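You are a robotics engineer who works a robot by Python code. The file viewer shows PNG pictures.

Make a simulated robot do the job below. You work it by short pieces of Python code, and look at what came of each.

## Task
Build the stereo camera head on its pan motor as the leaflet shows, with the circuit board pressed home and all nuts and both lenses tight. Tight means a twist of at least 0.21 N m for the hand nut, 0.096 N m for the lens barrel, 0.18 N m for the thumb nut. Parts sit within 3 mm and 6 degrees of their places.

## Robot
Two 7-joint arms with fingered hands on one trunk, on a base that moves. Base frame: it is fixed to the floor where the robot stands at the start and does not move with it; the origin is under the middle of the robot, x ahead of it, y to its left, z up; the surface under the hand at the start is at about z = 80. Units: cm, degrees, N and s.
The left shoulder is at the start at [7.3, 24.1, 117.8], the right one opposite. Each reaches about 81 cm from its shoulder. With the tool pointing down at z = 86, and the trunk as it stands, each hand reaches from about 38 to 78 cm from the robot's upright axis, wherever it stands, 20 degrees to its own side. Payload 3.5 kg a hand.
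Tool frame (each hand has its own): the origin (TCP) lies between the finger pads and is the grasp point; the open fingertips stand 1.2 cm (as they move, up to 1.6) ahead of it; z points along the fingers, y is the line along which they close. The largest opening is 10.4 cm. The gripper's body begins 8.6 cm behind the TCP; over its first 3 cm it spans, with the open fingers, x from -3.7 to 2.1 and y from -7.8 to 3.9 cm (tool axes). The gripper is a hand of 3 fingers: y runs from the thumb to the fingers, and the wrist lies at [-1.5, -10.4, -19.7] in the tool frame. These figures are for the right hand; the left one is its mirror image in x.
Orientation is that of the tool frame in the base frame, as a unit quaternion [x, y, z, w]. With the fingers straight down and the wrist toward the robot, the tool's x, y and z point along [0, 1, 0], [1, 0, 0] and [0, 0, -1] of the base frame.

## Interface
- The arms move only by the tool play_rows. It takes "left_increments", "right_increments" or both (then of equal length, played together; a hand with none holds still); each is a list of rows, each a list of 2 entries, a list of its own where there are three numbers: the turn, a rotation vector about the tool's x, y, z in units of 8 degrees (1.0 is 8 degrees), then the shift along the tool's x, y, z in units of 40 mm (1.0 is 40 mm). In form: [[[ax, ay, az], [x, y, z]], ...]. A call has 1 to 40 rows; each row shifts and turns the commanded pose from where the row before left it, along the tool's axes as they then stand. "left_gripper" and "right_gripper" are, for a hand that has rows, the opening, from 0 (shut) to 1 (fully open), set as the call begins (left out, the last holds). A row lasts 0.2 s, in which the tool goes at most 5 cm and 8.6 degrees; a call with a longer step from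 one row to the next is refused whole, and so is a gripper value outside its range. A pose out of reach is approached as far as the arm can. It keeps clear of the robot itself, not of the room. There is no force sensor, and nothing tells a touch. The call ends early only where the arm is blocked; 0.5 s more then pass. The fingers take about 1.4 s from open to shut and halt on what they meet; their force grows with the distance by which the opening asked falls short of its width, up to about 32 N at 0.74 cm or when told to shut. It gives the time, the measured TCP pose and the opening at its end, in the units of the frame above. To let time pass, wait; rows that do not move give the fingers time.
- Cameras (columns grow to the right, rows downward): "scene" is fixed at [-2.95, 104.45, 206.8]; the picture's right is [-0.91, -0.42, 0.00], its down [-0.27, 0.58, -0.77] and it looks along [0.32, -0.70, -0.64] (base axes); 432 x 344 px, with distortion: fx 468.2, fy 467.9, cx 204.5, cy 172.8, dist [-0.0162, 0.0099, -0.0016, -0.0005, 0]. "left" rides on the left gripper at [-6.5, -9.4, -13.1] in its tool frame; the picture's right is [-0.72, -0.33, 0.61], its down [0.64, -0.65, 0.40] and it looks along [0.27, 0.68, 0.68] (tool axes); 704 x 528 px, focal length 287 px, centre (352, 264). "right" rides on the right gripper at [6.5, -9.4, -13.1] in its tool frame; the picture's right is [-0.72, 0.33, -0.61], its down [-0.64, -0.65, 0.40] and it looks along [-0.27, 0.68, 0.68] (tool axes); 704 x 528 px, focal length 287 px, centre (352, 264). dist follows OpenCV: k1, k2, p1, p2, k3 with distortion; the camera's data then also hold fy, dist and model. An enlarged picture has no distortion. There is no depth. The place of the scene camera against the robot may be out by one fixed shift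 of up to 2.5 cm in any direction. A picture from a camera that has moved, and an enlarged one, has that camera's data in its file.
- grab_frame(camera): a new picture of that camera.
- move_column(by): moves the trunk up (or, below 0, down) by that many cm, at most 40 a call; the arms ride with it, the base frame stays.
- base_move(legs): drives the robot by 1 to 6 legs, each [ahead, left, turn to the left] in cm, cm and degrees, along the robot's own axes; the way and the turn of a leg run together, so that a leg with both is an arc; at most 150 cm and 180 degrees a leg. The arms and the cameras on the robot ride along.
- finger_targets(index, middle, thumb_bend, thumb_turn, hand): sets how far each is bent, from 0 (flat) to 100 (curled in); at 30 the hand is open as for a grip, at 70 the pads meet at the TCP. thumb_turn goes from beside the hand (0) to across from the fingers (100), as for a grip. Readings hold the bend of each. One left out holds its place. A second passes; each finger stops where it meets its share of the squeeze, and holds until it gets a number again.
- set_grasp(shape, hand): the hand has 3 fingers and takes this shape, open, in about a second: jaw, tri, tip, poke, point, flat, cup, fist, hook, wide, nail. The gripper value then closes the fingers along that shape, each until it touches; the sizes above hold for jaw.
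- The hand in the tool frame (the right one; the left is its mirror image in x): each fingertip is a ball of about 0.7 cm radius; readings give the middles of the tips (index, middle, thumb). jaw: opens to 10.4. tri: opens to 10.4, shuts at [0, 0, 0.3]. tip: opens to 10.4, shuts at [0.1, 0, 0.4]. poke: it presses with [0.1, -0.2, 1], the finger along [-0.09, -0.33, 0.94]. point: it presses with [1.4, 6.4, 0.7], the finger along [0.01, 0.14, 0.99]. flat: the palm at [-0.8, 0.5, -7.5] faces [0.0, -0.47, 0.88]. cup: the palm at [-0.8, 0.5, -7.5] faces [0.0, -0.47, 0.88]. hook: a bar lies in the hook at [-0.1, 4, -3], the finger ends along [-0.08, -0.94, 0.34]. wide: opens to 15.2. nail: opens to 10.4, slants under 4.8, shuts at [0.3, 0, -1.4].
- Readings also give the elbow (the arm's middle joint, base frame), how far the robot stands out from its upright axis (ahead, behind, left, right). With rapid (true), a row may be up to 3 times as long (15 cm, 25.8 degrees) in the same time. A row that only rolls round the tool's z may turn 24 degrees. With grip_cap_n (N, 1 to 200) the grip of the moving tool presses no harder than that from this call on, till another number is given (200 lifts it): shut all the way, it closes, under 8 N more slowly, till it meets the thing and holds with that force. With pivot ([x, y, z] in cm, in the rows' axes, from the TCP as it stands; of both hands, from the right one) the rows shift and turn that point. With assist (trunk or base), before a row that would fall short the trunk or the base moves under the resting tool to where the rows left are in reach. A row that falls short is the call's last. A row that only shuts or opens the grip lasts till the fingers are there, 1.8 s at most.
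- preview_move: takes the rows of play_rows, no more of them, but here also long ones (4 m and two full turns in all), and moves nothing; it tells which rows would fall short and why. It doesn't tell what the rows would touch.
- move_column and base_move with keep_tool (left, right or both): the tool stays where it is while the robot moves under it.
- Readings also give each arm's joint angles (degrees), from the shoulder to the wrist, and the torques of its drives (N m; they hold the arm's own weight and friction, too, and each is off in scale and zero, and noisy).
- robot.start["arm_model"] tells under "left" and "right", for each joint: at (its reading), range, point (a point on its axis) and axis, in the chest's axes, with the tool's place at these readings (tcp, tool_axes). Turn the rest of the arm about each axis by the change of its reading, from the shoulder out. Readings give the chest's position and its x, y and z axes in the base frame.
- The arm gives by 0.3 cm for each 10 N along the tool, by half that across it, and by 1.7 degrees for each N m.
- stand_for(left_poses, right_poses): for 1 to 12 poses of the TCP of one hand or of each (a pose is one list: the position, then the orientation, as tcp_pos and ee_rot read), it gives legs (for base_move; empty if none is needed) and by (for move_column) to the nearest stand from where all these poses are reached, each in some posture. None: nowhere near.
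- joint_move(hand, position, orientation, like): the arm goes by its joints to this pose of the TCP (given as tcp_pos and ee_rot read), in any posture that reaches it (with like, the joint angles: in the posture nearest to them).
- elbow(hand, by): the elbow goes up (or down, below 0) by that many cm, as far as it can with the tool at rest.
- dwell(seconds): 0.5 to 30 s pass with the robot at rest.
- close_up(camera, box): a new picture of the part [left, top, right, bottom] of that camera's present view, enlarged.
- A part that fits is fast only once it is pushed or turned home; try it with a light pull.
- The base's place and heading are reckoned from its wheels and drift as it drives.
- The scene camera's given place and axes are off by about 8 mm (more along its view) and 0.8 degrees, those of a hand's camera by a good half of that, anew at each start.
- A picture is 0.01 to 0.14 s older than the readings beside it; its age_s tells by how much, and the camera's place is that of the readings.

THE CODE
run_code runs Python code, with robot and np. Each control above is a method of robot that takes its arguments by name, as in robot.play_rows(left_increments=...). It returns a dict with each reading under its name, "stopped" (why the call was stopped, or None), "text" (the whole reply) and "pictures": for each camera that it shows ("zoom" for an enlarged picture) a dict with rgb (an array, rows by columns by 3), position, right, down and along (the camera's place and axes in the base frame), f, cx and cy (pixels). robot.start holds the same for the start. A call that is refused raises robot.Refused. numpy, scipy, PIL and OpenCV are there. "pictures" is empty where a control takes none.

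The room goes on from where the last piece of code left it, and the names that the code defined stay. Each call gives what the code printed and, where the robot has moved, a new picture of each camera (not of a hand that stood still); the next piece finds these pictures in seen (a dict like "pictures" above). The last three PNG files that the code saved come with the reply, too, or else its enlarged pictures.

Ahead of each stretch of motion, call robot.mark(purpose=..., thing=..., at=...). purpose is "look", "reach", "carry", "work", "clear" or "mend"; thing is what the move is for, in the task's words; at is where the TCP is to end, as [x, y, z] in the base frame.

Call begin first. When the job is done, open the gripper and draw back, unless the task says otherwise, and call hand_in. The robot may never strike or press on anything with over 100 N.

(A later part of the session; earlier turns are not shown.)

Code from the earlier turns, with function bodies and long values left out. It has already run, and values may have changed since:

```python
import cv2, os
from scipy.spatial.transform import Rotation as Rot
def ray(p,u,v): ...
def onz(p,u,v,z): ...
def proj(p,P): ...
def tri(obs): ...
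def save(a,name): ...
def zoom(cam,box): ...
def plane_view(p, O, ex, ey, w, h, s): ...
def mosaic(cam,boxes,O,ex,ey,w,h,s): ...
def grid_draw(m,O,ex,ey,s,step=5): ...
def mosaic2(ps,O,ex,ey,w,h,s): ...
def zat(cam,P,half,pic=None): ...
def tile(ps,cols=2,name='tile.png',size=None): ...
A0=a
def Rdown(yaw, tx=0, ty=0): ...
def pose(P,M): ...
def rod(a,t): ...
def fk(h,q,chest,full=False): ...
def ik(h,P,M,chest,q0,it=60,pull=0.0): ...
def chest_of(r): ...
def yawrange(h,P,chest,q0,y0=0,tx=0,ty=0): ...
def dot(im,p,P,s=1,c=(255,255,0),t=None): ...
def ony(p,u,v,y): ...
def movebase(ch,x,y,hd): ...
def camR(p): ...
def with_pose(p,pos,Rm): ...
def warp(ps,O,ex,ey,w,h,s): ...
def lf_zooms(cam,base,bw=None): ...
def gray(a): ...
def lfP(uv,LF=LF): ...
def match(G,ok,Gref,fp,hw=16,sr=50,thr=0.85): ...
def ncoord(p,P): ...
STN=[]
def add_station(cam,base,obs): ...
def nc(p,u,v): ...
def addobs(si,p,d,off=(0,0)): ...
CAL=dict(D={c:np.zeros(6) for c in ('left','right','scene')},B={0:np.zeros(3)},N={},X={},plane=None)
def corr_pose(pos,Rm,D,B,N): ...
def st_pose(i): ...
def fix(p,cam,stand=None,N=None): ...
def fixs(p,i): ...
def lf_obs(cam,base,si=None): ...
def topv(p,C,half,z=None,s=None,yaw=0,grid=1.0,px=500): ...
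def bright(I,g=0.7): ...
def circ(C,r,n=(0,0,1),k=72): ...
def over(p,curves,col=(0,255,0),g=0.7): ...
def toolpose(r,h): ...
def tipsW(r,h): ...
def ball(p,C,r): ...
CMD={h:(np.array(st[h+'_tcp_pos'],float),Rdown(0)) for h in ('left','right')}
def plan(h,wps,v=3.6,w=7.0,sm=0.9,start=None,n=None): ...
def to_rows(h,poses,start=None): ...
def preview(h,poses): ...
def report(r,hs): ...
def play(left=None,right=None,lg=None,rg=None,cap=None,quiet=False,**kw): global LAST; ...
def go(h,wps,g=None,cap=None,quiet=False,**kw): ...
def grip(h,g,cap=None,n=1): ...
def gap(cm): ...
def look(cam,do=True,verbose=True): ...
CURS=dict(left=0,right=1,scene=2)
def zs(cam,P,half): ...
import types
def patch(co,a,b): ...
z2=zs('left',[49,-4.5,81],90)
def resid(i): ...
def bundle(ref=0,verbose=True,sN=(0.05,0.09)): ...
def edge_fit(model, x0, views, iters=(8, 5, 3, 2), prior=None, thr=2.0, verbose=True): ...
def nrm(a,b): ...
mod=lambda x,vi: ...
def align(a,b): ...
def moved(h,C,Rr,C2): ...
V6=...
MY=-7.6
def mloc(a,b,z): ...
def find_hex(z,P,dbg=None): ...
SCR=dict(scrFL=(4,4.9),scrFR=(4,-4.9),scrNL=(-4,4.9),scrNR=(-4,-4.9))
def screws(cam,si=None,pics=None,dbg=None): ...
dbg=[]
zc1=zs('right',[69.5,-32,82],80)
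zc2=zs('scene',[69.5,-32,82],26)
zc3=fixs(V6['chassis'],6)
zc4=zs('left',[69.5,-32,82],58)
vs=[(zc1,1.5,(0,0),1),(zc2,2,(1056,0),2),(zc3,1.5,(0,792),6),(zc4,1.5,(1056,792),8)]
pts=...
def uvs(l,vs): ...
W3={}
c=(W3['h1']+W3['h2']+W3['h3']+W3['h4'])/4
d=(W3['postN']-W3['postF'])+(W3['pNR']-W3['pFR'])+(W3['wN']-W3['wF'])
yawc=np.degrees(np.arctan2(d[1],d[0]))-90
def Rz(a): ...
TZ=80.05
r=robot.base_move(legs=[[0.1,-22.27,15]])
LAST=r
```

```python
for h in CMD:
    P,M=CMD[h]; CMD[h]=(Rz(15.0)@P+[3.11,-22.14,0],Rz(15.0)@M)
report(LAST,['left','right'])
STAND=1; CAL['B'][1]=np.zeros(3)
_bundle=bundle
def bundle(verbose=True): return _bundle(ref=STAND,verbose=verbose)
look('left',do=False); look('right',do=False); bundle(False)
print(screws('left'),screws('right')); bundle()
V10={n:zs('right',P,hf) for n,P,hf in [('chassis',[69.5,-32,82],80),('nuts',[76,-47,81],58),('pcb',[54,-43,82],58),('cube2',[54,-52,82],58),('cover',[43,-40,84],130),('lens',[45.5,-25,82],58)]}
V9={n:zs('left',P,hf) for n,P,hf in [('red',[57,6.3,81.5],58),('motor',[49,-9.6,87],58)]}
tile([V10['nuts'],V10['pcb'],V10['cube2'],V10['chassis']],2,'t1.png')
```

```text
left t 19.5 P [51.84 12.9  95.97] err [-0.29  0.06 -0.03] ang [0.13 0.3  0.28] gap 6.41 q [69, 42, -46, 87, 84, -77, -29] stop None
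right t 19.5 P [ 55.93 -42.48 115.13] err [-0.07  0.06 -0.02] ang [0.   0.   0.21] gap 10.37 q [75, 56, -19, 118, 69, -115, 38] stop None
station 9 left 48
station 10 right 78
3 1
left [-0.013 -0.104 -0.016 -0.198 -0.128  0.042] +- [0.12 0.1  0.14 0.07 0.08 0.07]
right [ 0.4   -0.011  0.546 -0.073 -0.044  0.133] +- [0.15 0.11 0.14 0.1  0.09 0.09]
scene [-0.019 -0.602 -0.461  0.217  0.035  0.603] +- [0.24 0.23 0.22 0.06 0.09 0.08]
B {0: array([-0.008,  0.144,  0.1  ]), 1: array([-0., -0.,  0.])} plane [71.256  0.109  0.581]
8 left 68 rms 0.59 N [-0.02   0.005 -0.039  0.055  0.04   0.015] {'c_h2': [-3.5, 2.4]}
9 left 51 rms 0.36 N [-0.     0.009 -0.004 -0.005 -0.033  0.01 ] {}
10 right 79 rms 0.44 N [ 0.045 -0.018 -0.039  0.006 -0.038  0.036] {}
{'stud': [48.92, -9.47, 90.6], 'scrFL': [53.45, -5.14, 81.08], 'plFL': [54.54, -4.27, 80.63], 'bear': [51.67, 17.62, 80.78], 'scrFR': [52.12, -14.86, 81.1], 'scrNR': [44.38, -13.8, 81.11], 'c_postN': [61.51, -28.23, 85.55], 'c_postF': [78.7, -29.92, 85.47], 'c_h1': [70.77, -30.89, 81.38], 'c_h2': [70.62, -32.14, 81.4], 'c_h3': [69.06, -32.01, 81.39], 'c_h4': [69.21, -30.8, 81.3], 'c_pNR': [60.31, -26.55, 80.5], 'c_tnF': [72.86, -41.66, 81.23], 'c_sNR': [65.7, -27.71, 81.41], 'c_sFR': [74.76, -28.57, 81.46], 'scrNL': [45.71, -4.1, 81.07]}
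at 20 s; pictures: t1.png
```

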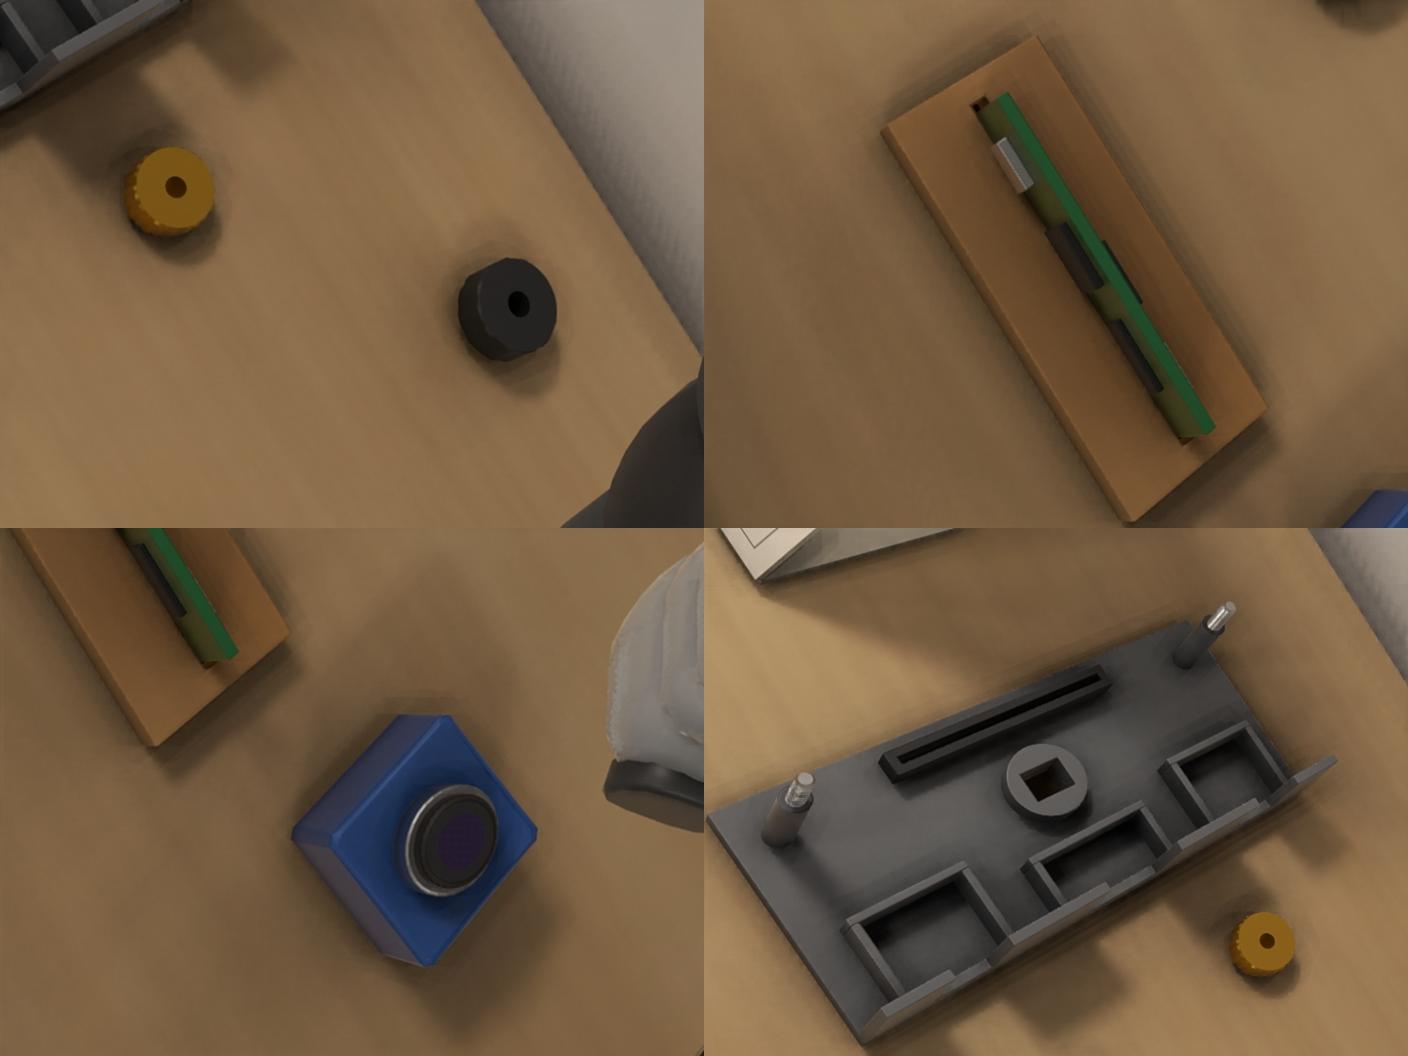

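```python
def seg(a,b,step=0.3,m=0.12):
    a=np.array(a,float);b=np.array(b,float); L=np.linalg.norm(b-a); return a,b
def rect(x0,x1,y0,y1,z): return [((x0,y0,z),(x1,y0,z)),((x1,y0,z),(x1,y1,z)),((x1,y1,z),(x0,y1,z)),((x0,y1,z),(x0,y0,z))]
def boxedges(b):
    x0,x1,y0,y1,z0,z1=b; return rect(x0,x1,y0,y1,z0)+rect(x0,x1,y0,y1,z1)+[((x,y,z0),(x,y,z1)) for x in(x0,x1) for y in (y0,y1)]
CD=dict(xf=-5.15,xr=3.97,L=10.0,t=0.52,wt=0.3,wh=3.9,w1=1.63,w2=5.5,w3=7.67,sill=1.25,py0=4.5,py1=8.7,px=-1.5,ph=1.7,my=2.55,mx=-2.5,pw=0.3,bh=1.4,br=1.5,hx=0.625,hy=0.785,sx0=2.43,sx1=3.37,sy=4.6,sh=1.43,ox=2.4,oy=8.6,oh=3.88,orr=0.5,si=0.14)
def chassis_geo(d):
    g=types.SimpleNamespace(**d); S=[];B=[];xi=g.xf+g.wt
    S+=[((g.xr,-g.L,z),(g.xr,g.L,z)) for z in (0,g.t)]+[((g.xf,-g.L,0),(g.xf,g.L,0))]
    B+=[(g.xf,g.xr,-g.L,g.L,0,g.t),(g.xf,xi,-g.L,g.L,0,g.sill),(g.sx0,g.sx1,-g.sy,g.sy,0,g.sh),(g.mx-g.pw,g.mx,-g.my,g.my,0,g.ph),(-1.2,1.2,-1.2,1.2,0,g.bh-.02)]
    S+=[((g.mx,-g.my,g.ph),(g.mx,g.my,g.ph)),((g.mx-g.pw,-g.my+g.pw,g.ph),(g.mx-g.pw,g.my-g.pw,g.ph))]+[((x,-g.w1,g.sill),(x,g.w1,g.sill)) for x in (g.xf,xi)]
    for s in (1,-1):
        S+=[((xi if z else g.xf,s*g.L,z),(g.xr,s*g.L,z)) for z in (0,g.t)]
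        for a,b in ((g.w1,g.w2),(g.w3,g.L)):
            S+=rect(g.xf,xi,s*a,s*b,g.wh)+[((x,s*y,g.sill),(x,s*y,g.wh)) for x in (g.xf,xi) for y in (a,b)]; B.append((g.xf,xi,*sorted((s*a,s*b)),0,g.wh))
        S+=[((x,s*g.w2,g.sill),(x,s*g.w3,g.sill)) for x in (g.xf,xi)]
        for y,xe in ((g.py0,g.px),(g.py1,g.px),(g.my,g.mx),(g.py0+g.pw,g.px-g.pw),(g.py1-g.pw,g.px-g.pw),(g.my-g.pw,g.mx-g.pw)): S.append(((xi,s*y,g.ph),(xe,s*y,g.ph)))
        S+=[((g.px,s*g.py0,g.ph),(g.px,s*g.py1,g.ph)),((g.px-g.pw,s*(g.py0+g.pw),g.ph),(g.px-g.pw,s*(g.py1-g.pw),g.ph))]
        for a,b,xe in ((g.py0,g.py0+g.pw,g.px),(g.py1-g.pw,g.py1,g.px),(g.my-g.pw,g.my,g.mx)): B.append((xi,xe,*sorted((s*a,s*b)),0,g.ph))
        B.append((g.px-g.pw,g.px,*sorted((s*g.py0,s*g.py1)),0,g.ph)); B.append((g.ox-.45,g.ox+.45,s*g.oy-.45,s*g.oy+.45,0,g.oh-.02)); B.append((g.ox-.28,g.ox+.28,s*g.oy-.28,s*g.oy+.28,0,5.5))
    sm=(g.sx0+g.sx1)/2
    S+=rect(-g.hx,g.hx,-g.hy,g.hy,g.bh)+rect(g.sx0,g.sx1,-g.sy,g.sy,g.sh)+[((sm+a*g.si,-4.2,g.sh),(sm+a*g.si,4.2,g.sh)) for a in (1,-1)]
    Cc=[((0,0,g.bh),g.br,(0,0,1))]+[((g.ox,s*g.oy,g.oh),g.orr,(0,0,1)) for s in (1,-1)]
    return S,Cc,B
def sample(geo,ns=None,step=0.25):
    S,Cc,B=geo; S=np.array(S,float).reshape(-1,2,3)
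    if ns is None: ns=[max(2,int(np.linalg.norm(b-a)/step)) for a,b in S]+[max(12,int(6.28*r/step)) for c,r,n in Cc]
    out=[a+(b-a)*((np.arange(n)+.5)/n)[:,None] for (a,b),n in zip(S,ns)]
    out+=[circ(c,r,n,k) for (c,r,n),k in zip(Cc,ns[len(S):])]
    return out,ns
def visible(P,o,B,eps=0.02):
    if len(B)==0: return np.ones(len(P),bool)
    B=np.array(B,float); lo=B[:,0::2]+eps; hi=B[:,1::2]-eps; d=o-P; d[d==0]=1e-9
    t0=(lo[None]-P[:,None])/d[:,None]; t1=(hi[None]-P[:,None])/d[:,None]
    a=np.minimum(t0,t1).max(2); b=np.maximum(t0,t1).min(2)
    return ~((a<b)&(b>0)&(a<1)).any(1)
def PM(x): return np.array(x[:3]),Rz(x[5])@Rot.from_euler('xy',x[3:5],degrees=True).as_matrix()
def handblock(p,P,hands):
    ok=np.ones(len(P),bool); o=p['position']; d=P-o; L=np.linalg.norm(d,axis=1); d=d/L[:,None]
    for c,r in hands:
        t=((c-o)*d).sum(1); ok&=~((t>0)&(t<L)&(np.linalg.norm(o+d*t[:,None]-c,axis=1)<r))
    return ok
def hand_spheres(h,r=None):
    r=r or LAST; P,M=toolpose(r,h); T=np.array(r[h+'_fingertips']); sx=1 if h=='right' else -1; out=[]
    ch=[[T[i],T[i]+[0,1.6,-2.0],[T[i][0]*1.2,(T[i][1]+7)/2+.5,-5],[T[i][0]*1.3,3,-8.5]] for i in (0,1)]+[[T[2],T[2]+[0,-1,-2.2],[0,(T[2][1]-5)/2-.5,-5.5],[0,-4,-9]]]
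    for k,c in enumerate(ch):
        c=np.array(c,float); rad=[0.85,1.05,1.2,1.4] if k<2 else [0.9,1.15,1.6,2.2]
        for j in range(3):
            for t in np.linspace(0,1,4,endpoint=False): out.append((P+M@(c[j]*(1-t)+c[j+1]*t),rad[j]*(1-t)+rad[j+1]*t))
    for c in ([0,0,-10.5],[0,-3,-12],[0,-6,-15]): out.append((P+M@(np.array(c)+[-0.8*sx,0,0]),3.0))
    return out
def fit_obj(geo_f,x0,views,free=(0,1,2,3,4,5),dims=None,dkeys=(),iters=(6,4,2.5,2),hands=(),extraB=(),ps=(1,1,1,5,5,5),step=0.25,name='t1.png',thr=1.5,cols=2,show=True):
    dims=dict(dims or {}); x0=np.array(x0,float); free=list(free)
    geo=geo_f(dims); cs,ns=sample(geo,step=step); P,M=PM(x0); vis=[]
    for v in views:
        o=M.T@(v['position']-P); l=[]
        for i,c in enumerate(cs):
            ok=visible(c,o,list(geo[2])+list(extraB))&handblock(v,c@M.T+P,hands)
            idx=np.flatnonzero(ok)
            for run in np.split(idx,np.flatnonzero(np.diff(idx)>1)+1):
                if len(run)>=2: l.append((i,run))
        vis.append(l)
    cache={}
    def unpack(y):
        x=x0.copy(); x[free]=y[:len(free)]; d=dict(dims); d.update(zip(dkeys,y[len(free):])); return x,d
    def model(y,vi):
        key=y.tobytes()
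        if key not in cache:
            cache.clear(); x,d=unpack(y); P,M=PM(x); c=sample(geo_f(d),ns)[0] if dkeys else cs; cache[key]=[a@M.T+P for a in c]
        return [cache[key][i][run] for i,run in vis[vi]]
    y0=np.r_[x0[free],[dims[k] for k in dkeys]]
    y=edge_fit(model,y0,views,iters,prior=np.r_[np.array(ps,float)[free],[0.1]*len(dkeys)],thr=thr,verbose=False) if iters else y0
    x,d=unpack(y)
    if show: tile([over(v,model(y,i)) for i,v in enumerate(views)],cols,name)
    print('pose',x.round(2),{k:round(float(d[k]),2) for k in dkeys})
    return (x,d) if dkeys else x
X=CAL['X']; c=(X['c_h1']+X['c_h2']+X['c_h3']+X['c_h4'])/4
views=[fixs(V10['chassis'],10),fixs(zc1,1),fixs(zc3,6),fixs(zc2,2)]
xc,CD=fit_obj(chassis_geo,[c[0],c[1],80.0,0,0,84.45],views,free=(0,1,2,5),dims=CD,dkeys=list(CD),iters=(3,2,1.5))
```

```text
pose [ 69.89 -31.44  80.03   0.     0.    84.5 ] {'xf': -5.19, 'xr': 4.0, 'L': 10.01, 't': 0.53, 'wt': 0.38, 'wh': 3.84, 'w1': 1.62, 'w2': 5.54, 'w3': 7.69, 'sill': 1.15, 'py0': 4.47, 'py1': 8.76, 'px': -1.42, 'ph': 1.76, 'my': 2.54, 'mx': -2.42, 'pw': 0.3, 'bh': 1.36, 'br': 1.5, 'hx': 0.63, 'hy': 0.83, 'sx0': 2.42, 'sx1': 3.39, 'sy': 4.6, 'sh': 1.46, 'ox': 2.4, 'oy': 8.62, 'oh': 3.87, 'orr': 0.49, 'si': 0.15}
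at 20 s; pictures: t1.png
```

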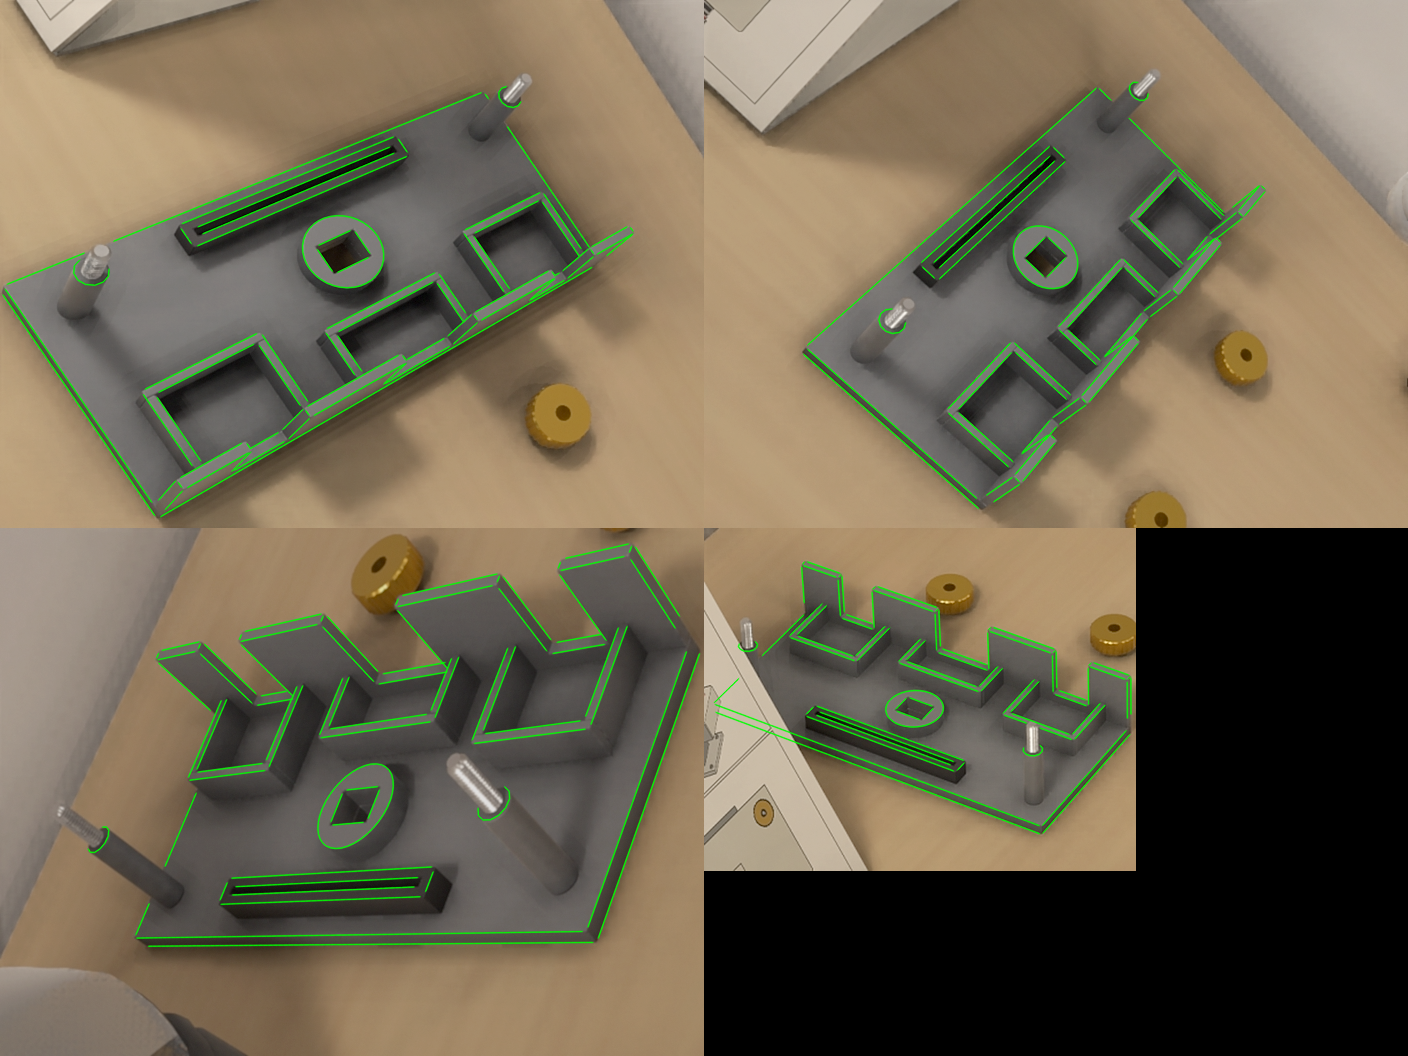

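```python
Pc,Mc=PM(xc); Mg=Rdown(xc[5],-3); Pg=Pc+Mc@[-0.9,0.12,1.39]
ps=plan('right',[(Pg+[-1,-1,12],Rdown(72,-2)),(Pg+[0,0,6],Mg,2.2)])
print(len(ps),preview('right',ps+plan('right',[(Pg,Mg)],start=ps[-1])))
```

```text
14 every row is in reach
right fingertips at the last pose, as now bent (base frame): [[69.6, -26.5, 81.5], [71.3, -26.5, 81.4], [69.0, -38.2, 81.0]]
at 20 s; pictures: scene
```

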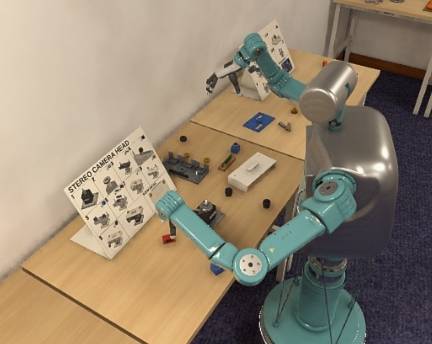

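```python
r=play(right=ps)
si=look('right',do=False); screws('right'); bundle()
def refit_chassis0():
    return fit_obj(chassis_geo,xc,[fixs(V10['chassis'],10),fixs(zc1,1),fixs(zc3,6),fixs(zc2,2)],free=(0,1,2,5),dims=CD,iters=(4,2,1.5),show=False)
xc=refit_chassis0()
z=zs('right',xc[:3],200)
x2=fit_obj(chassis_geo,xc,[z],free=(0,1,2,5),dims=CD,hands=hand_spheres('right'))
```

```text
right t 22.7 P [ 69.65 -32.36  87.49] err [-0.04 -0.03  0.07] ang [-0.13  0.15  0.  ] gap 10.35 q [66, 31, -36, 51, 83, -80, -66] stop None
station 11 right 98
left [-0.042 -0.098 -0.017 -0.21  -0.116  0.029] +- [0.12 0.09 0.14 0.07 0.07 0.06]
right [ 0.373 -0.045  0.566 -0.079 -0.065  0.098] +- [0.14 0.09 0.13 0.08 0.07 0.07]
scene [-0.057 -0.603 -0.391  0.216  0.037  0.589] +- [0.23 0.21 0.21 0.05 0.08 0.06]
B {0: array([-0.003,  0.147,  0.096]), 1: array([-0., -0.,  0.])} plane [71.246  0.109  0.581]
9 left 51 rms 0.4 N [-0.004  0.011 -0.004 -0.003 -0.029  0.01 ] {}
10 right 79 rms 0.5 N [ 0.059 -0.026 -0.04   0.017 -0.025  0.065] {}
11 right 101 rms 0.72 N [-0.025  0.004  0.012 -0.026 -0.029 -0.057] {}
{'stud': [48.94, -9.44, 90.62], 'scrFL': [53.46, -5.11, 81.11], 'plFL': [54.55, -4.25, 80.65], 'bear': [51.68, 17.64, 80.8], 'scrFR': [52.13, -14.83, 81.13], 'scrNR': [44.4, -13.78, 81.13], 'c_postN': [61.52, -28.19, 85.57], 'c_postF': [78.71, -29.88, 85.48], 'c_h1': [70.78, -30.84, 81.41], 'c_h2': [70.63, -32.1, 81.42], 'c_h3': [69.07, -31.96, 81.41], 'c_h4': [69.21, -30.76, 81.32], 'c_pNR': [60.33, -26.52, 80.52], 'c_tnF': [72.87, -41.61, 81.26], 'c_sNR': [65.71, -27.67, 81.43], 'c_sFR': [74.77, -28.53, 81.48], 'scrNL': [45.73, -4.07, 81.09]}
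pose [ 69.91 -31.4   80.05   0.     0.    84.51] {}
pose [ 69.9  -31.39  80.04   0.     0.    84.5 ] {}
at 23 s; pictures: scene, right, t1.png
```

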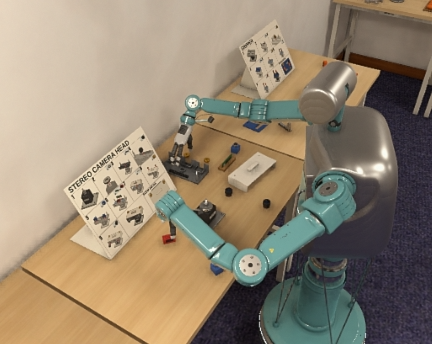

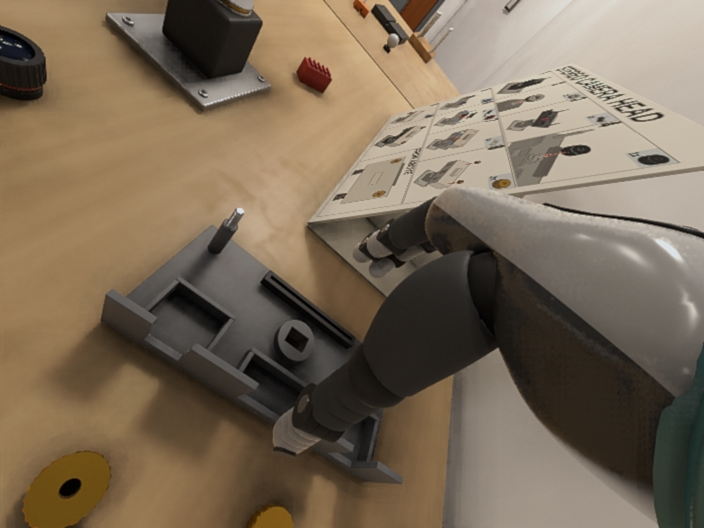

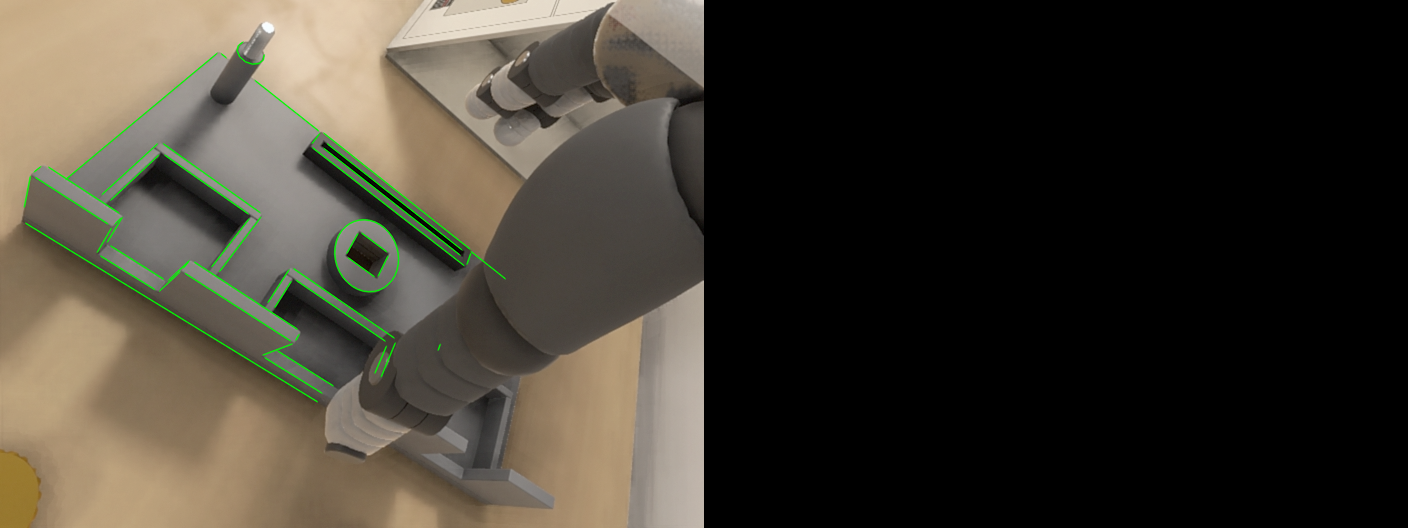

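```python
V11={n:zs('right',P,hf) for n,P,hf in [('tnN',[63.2,-42,81.2],80),('lens',[45.5,-25,82],70)]}
Pc,Mc=PM(x2); Pg=Pc+Mc@[-0.9,0.12,1.36]
r=go('right',[(Pg+[0,0,1.2],Mg,2.0),(Pg,Mg,0.7)],sm=0.6); print(r['right_joint torques'])
r=grip('right',0,cap=20); print(r['right_joint torques'])
robot.mark(purpose='carry',thing='chassis',at=[48.1,-9.3,89.1])
r=go('right',[(Pg+[0,0,2.0],Mg,0.7)],sm=0.6); print(r['right_fingertips'],r['right_joint torques'])
si=look('right',do=False); screws('right'); bundle(False)
z=zs('right',xc[:3]+[0,0,2],200); z2=zs('left',xc[:3]+[0,0,2],70)
x3=fit_obj(chassis_geo,x2+[0,0,2,0,0,0],[z,z2],dims=CD,hands=hand_spheres('right'),iters=(10,6,4,2))
```

```text
right t 24.1 P [ 69.55 -32.44  81.44] err [-0.14 -0.16  0.04] ang [-0.12  0.16 -0.23] gap 10.35 q [64, 27, -36, 42, 82, -75, -75] stop None
[19.69, 2.79, 3.25, 3.8, 0.41, 0.38, -0.01]
right t 25.4 P [ 69.56 -32.4   81.49] err [-0.13 -0.12  0.09] ang [-0.13  0.04 -0.23] gap 8.1 q [64, 27, -36, 42, 82, -75, -75] stop None
  tips [[0.53, 4.83, 0.36], [-1.15, 4.93, 0.4], [-0.04, -4.75, 0.24]] bend [38.0, 38.0, 40.0, 98.0]
[18.85, 3.36, 3.15, 3.97, 0.23, 0.21, 0.01]
right t 26.7 P [ 69.7  -32.28  83.48] err [ 0.01 -0.    0.08] ang [-0.25 -0.07 -0.12] gap 8.1 q [64, 29, -36, 46, 82, -77, -72] stop None
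[[0.53, 4.83, 0.36], [-1.15, 4.93, 0.4], [-0.04, -4.75, 0.24]] [21.46, 3.56, 4.32, 4.57, 0.78, 0.43, 0.12]
station 12 right 93
pose [ 69.92 -31.36  82.     0.2   -0.3   84.42] {}
at 27 s; pictures: scene, right, t1.png
```

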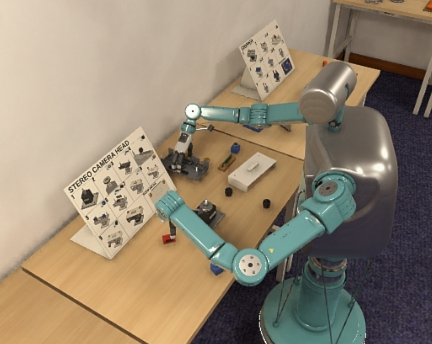

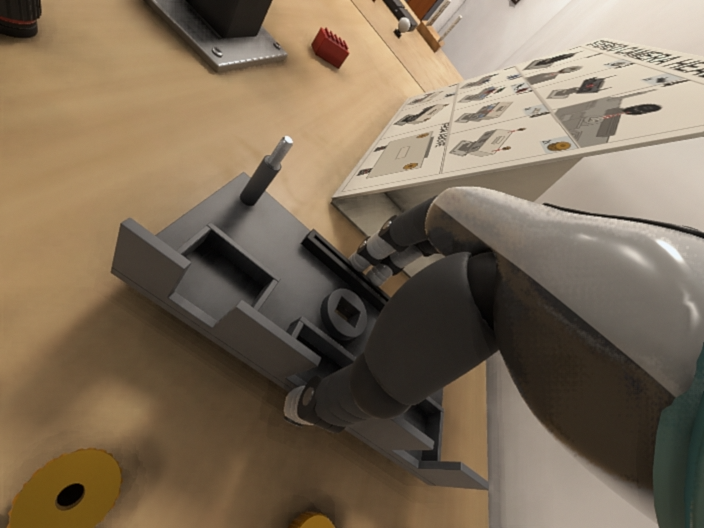

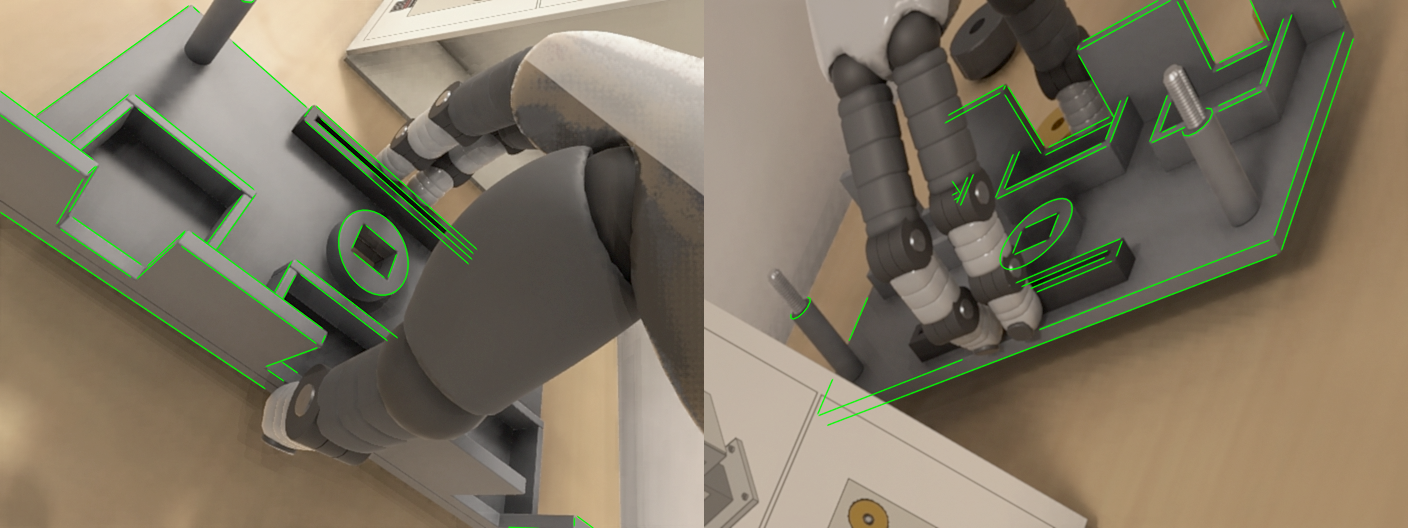

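```python
def axis():
    X=CAL['X']; c=(X['scrFL']+X['scrFR']+X['scrNL']+X['scrNR'])/4; d=X['scrFL']-X['scrFR']+X['scrNL']-X['scrNR']; d2=X['scrFL']-X['scrNL']+X['scrFR']-X['scrNR']
    return c,(np.degrees(np.arctan2(d[1],d[0]))-90+np.degrees(np.arctan2(d2[1],d2[0])))/2
AXc,MY=axis(); print(AXc,MY)
def tool_for(h,xnow,xgoal):
    P,M=PM(xnow); P2,M2=PM(xgoal); return moved(h,P,M2@M.T,P2)
w=[tool_for('right',x3,[68.5,-31.4,87,0,0,80])+(2.0,),tool_for('right',x3,[61,-25,93,0,0,45])+(3.0,),tool_for('right',x3,[AXc[0],AXc[1],92.8,0,0,MY])+(3.0,),tool_for('right',x3,[AXc[0],AXc[1],91.3,0,0,MY])+(1.0,)]
ps=plan('right',w); print(len(ps),preview('right',ps))
r=play(right=ps); print(r['right_fingertips'])
si=look('right',do=False); print(screws('right')); bundle()
AXc,MY=axis(); xg=np.array([AXc[0],AXc[1],91.3,0,0,MY])
z=zs('right',xg[:3]+[0,2,1],230); z2=zs('left',xg[:3]+[0,2,0],130)
x4=fit_obj(chassis_geo,xg,[z,z2],dims=CD,hands=hand_spheres('right'),iters=(10,6,4,2)); print(xg)
```

```text
[48.97  -9.437 81.119] -7.723089564863523
19 every row is in reach
right fingertips at the last pose, as now bent (base frame): [[52.8, -9.2, 92.6], [52.7, -10.9, 92.6], [43.3, -8.6, 92.2]]
right t 31.0 P [48.05 -9.2  92.83] err [-0.01 -0.03  0.13] ang [ 0.12 -0.17  0.27] gap 8.1 q [83, 5, -87, 104, 39, -113, 110] stop None
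[[0.53, 4.83, 0.36], [-1.15, 4.93, 0.4], [-0.04, -4.75, 0.24]]
station 13 right 72
2
left [-0.054 -0.103 -0.019 -0.248 -0.143  0.022] +- [0.12 0.09 0.14 0.06 0.06 0.06]
right [ 0.368 -0.078  0.615 -0.035 -0.085  0.088] +- [0.13 0.09 0.13 0.07 0.05 0.06]
scene [ 0.073 -0.679 -0.339  0.191 -0.016  0.569] +- [0.21 0.19 0.19 0.04 0.07 0.05]
B {0: array([-0.003,  0.142,  0.107]), 1: array([-0.,  0.,  0.])} plane [71.235  0.107  0.581]
11 right 101 rms 0.67 N [ 0.016  0.042  0.006 -0.017 -0.014 -0.071] {}
12 right 95 rms 1.07 N [-0.015 -0.07  -0.025  0.045 -0.016  0.023] {}
13 right 74 rms 0.57 N [-0.054  0.005  0.05  -0.045  0.031 -0.009] {}
{'stud': [48.96, -9.42, 90.63], 'scrFL': [53.48, -5.09, 81.13], 'plFL': [54.57, -4.22, 80.67], 'bear': [51.67, 17.65, 80.84], 'scrFR': [52.16, -14.8, 81.14], 'scrNR': [44.42, -13.76, 81.14], 'c_postN': [61.56, -28.16, 85.58], 'c_postF': [78.73, -29.83, 85.49], 'c_h1': [70.81, -30.8, 81.41], 'c_h2': [70.66, -32.05, 81.42], 'c_h3': [69.1, -31.92, 81.42], 'c_h4': [69.25, -30.71, 81.33], 'c_pNR': [60.36, -26.48, 80.53], 'c_tnF': [72.91, -41.56, 81.26], 'c_sNR': [65.74, -27.63, 81.43], 'c_sFR': [74.8, -28.48, 81.49], 'scrNL': [45.74, -4.04, 81.12]}
pose [48.91 -9.39 91.3   0.65 -0.35 -7.29] {}
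[48.951 -9.422 91.3    0.     0.    -7.715]
at 31 s; pictures: scene, right, t1.png
```

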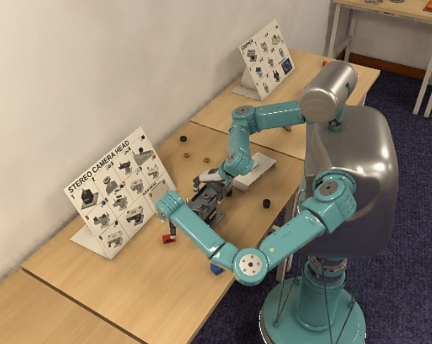

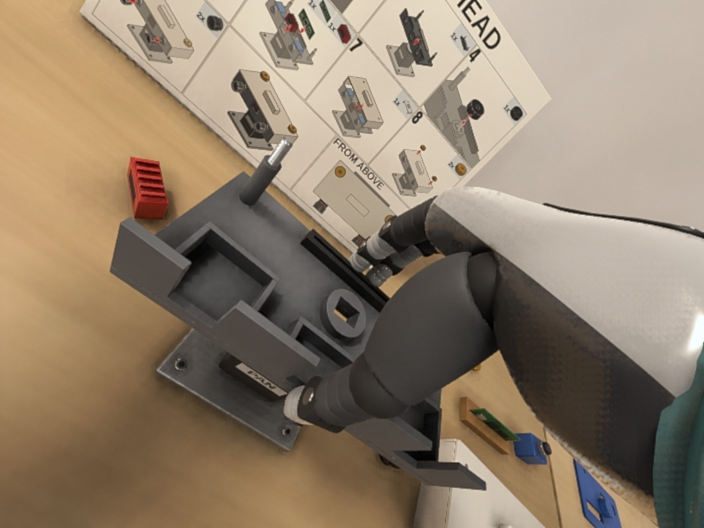

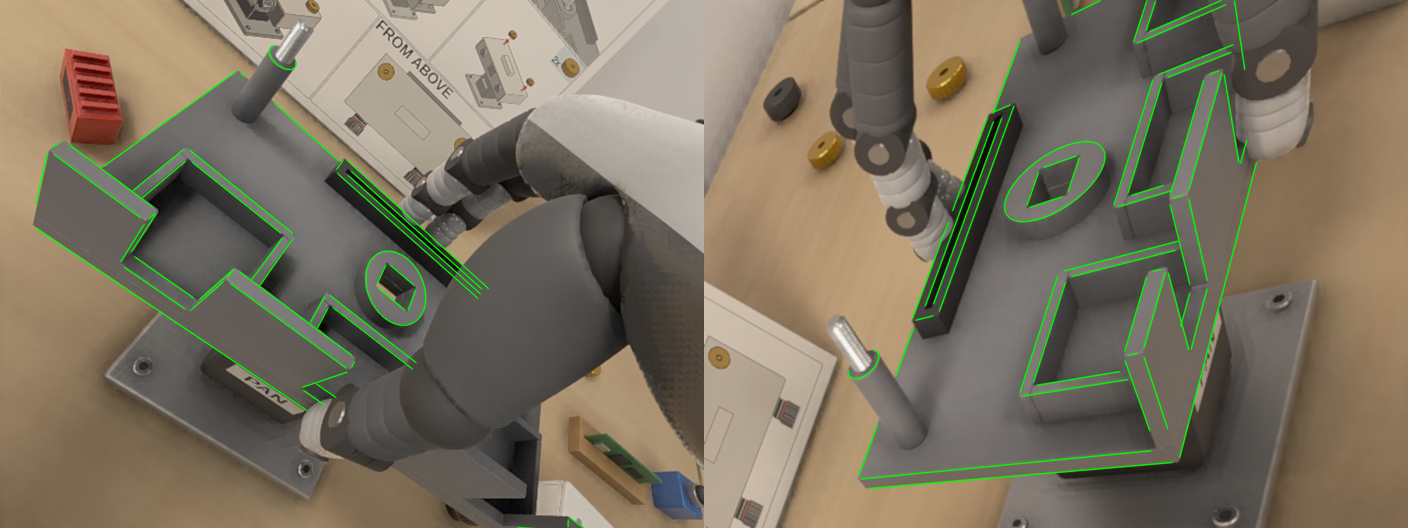

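```python
tile([topv(fixs(A0[0],1),[AXc[0],AXc[1],88.75],1.5,yaw=MY,grid=0.2),topv(fixs(A0[2],0),[AXc[0],AXc[1],88.75],1.5,yaw=MY,grid=0.2),topv(fixs(V9['motor'],9),[AXc[0],AXc[1],88.75],1.5,yaw=MY,grid=0.2)],3,'t2.png')
```

```text
at 31 s; pictures: t2.png
```

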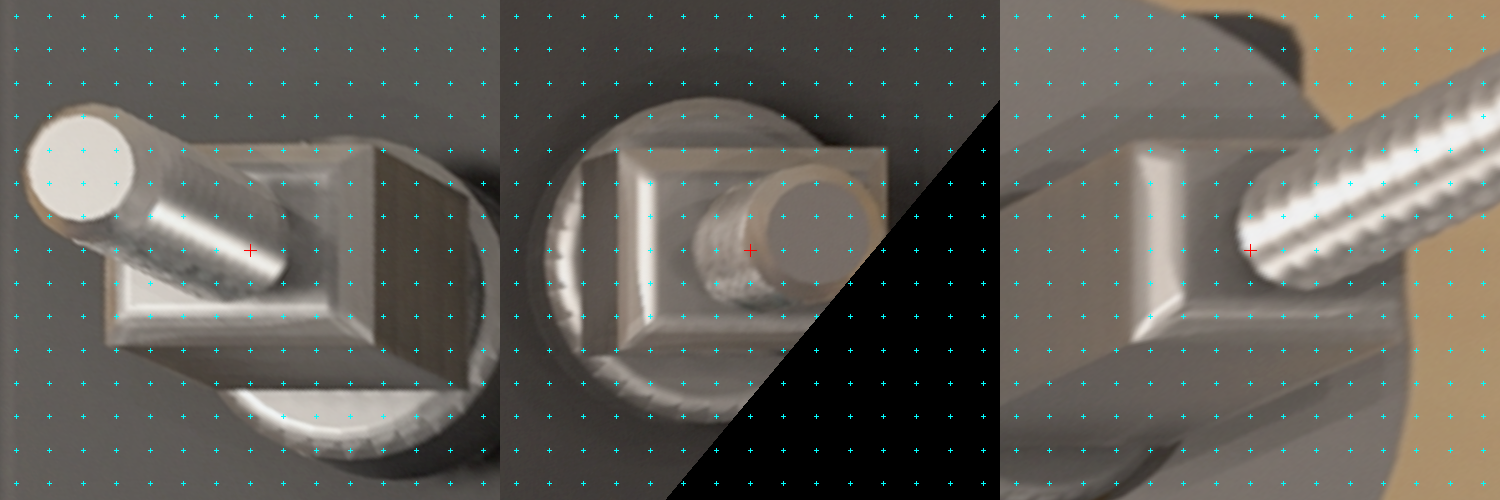

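```python
w=[tool_for('right',x4,[AXc[0],AXc[1],90.7,0,0,MY])+(0.6,),tool_for('right',x4,[AXc[0],AXc[1],89.3,0,0,MY])+(0.7,),tool_for('right',x4,[AXc[0],AXc[1],88.5,0,0,MY])+(0.3,)]
r=go('right',w,sm=0.5); print(r['right_joint torques'])
si=look('right',do=False); screws('right'); bundle(False)
AXc,MY=axis(); xg=np.array([AXc[0],AXc[1],88.5,0,0,MY])
z=zs('right',xg[:3]+[0,2,1],230); z2=zs('left',xg[:3]+[0,2,0],130)
x4=fit_obj(chassis_geo,xg,[z,z2],dims=CD,hands=hand_spheres('right'),iters=(8,5,3,2)); print(xg)
```

```text
right t 32.8 P [48.04 -9.14 89.91] err [-0.08  0.04  0.  ] ang [ 0.03 -0.14  0.35] gap 8.11 q [89, 5, -97, 102, 45, -105, 118] stop None
[18.77, -0.58, 6.42, 0.67, -0.73, -0.56, 0.02]
station 14 right 63
pose [48.96 -9.44 88.53  0.12 -0.15 -7.63] {}
[48.941 -9.402 88.5    0.     0.    -7.701]
at 33 s; pictures: scene, right, t1.png
```

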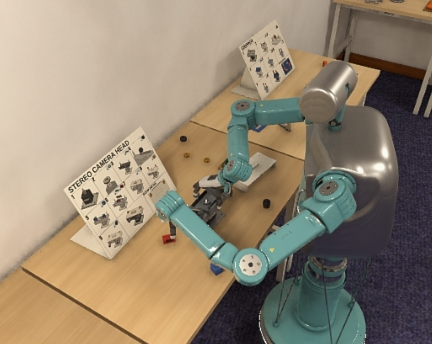

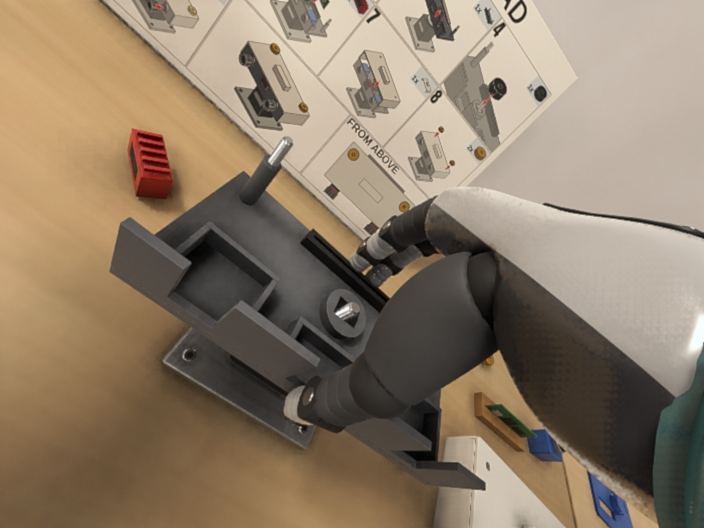

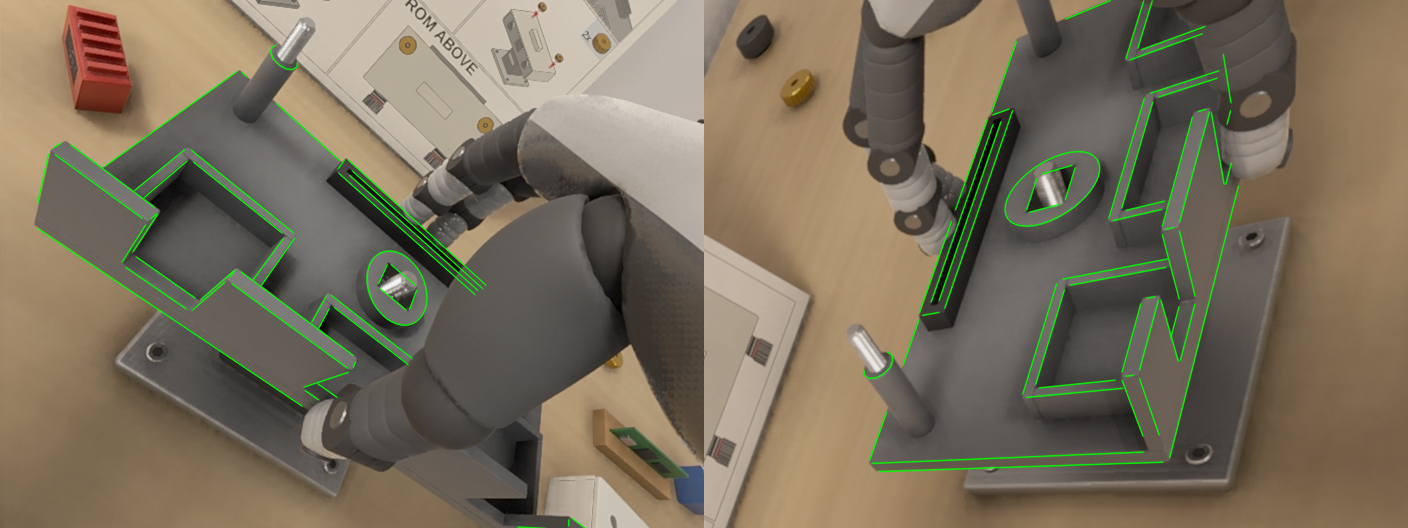

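```python
P,M=CMD['right']
r=go('right',[(P+[0,0,-1.05],M,0.3)],sm=0.5); print(r['right_joint torques'])
si=look('right',do=False); screws('right'); bundle(False)
AXc,MY=axis(); xg=np.array([AXc[0],AXc[1],87.6,0,0,MY])
z=zs('right',xg[:3]+[0,2,1],230); z2=zs('left',xg[:3]+[0,2,0],130)
x4=fit_obj(chassis_geo,xg,[z,z2],dims=CD,hands=hand_spheres('right'),iters=(8,5,3,2)); print(xg,CAL['X']['stud'])
```

```text
right t 34.0 P [47.95 -9.15 89.01] err [-0.17  0.03  0.15] ang [ 0.04 -0.14  0.19] gap 8.11 q [88, 4, -98, 101, 44, -104, 118] stop None
[15.79, -0.95, 5.2, -0.43, -0.6, -0.05, 0.09]
station 15 right 56
pose [48.97 -9.44 87.64  0.02 -0.02 -7.3 ] {}
[48.937 -9.41  87.6    0.     0.    -7.708] [48.95  -9.414 90.642]
at 34 s; pictures: scene, right, t1.png
```

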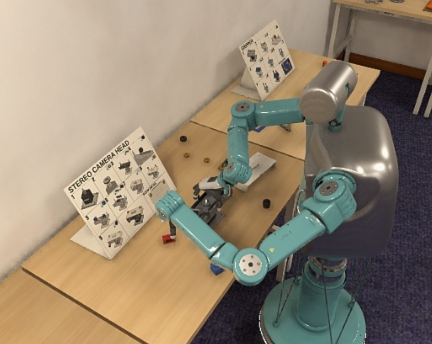

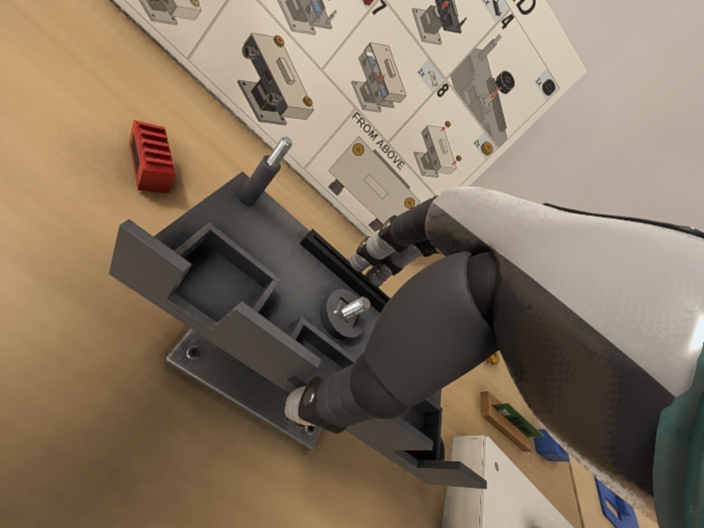

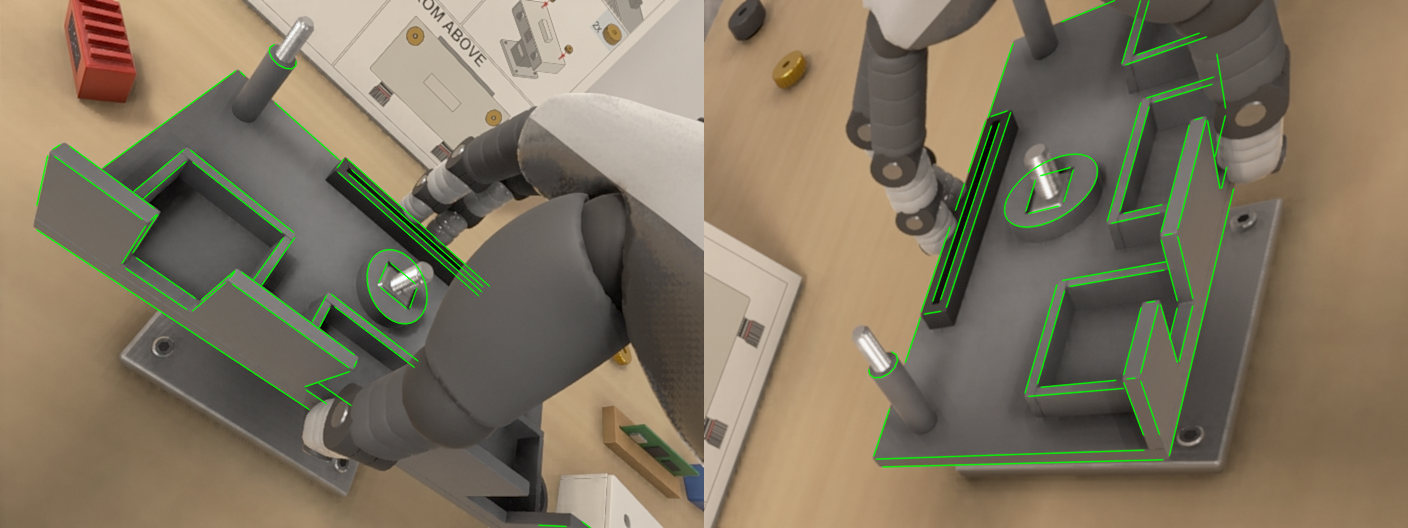

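```python
va=fixs(V10['nuts'],10); vb=fixs(V6['nuts'],6); vc=fixs(zc4,8)
HN,e=tri([(va,518,304),(vb,172,139),(vc,280/1.5,173/1.5)]); print(HN,e)
def sidev(p,C,half,px=500,grid=0.5):
    d=np.array(C)-p['position']; d[2]=0; d/=np.linalg.norm(d); ex=np.array([d[1],-d[0],0]); ey=np.array([0,0,-1.]); s=px/(2*half)
    I,ok=warp([p],np.array(C)-half*ex-half*ey,ex,ey,2*half+1e-6,2*half+1e-6,s); return bright(I)
zsn=zs('scene',HN,18); zln=zs('left',HN,58)
ims=[]
for v in (va,vb,zsn,zln):
    im=over(v,[circ(HN,1.45),circ(HN-[0,0,1.4],1.45),circ([HN[0],HN[1],80.05],1.0),circ(HN,0.4)],g=0.5); u,w_=proj(v,HN-[0,0,.8]).astype(int)
    im=cv2.copyMakeBorder(im,100,100,100,100,0); ims.append(cv2.resize(im[w_+10:w_+190,u+10:u+190],(500,500),interpolation=cv2.INTER_CUBIC))
tile(ims,2,'t1.png')
```

```text
[ 79.471 -51.619  81.777] [array([ 0.2, -0.3]), array([ 0.2, -0.2]), array([0.2, 0. ])]
at 34 s; pictures: t1.png
```

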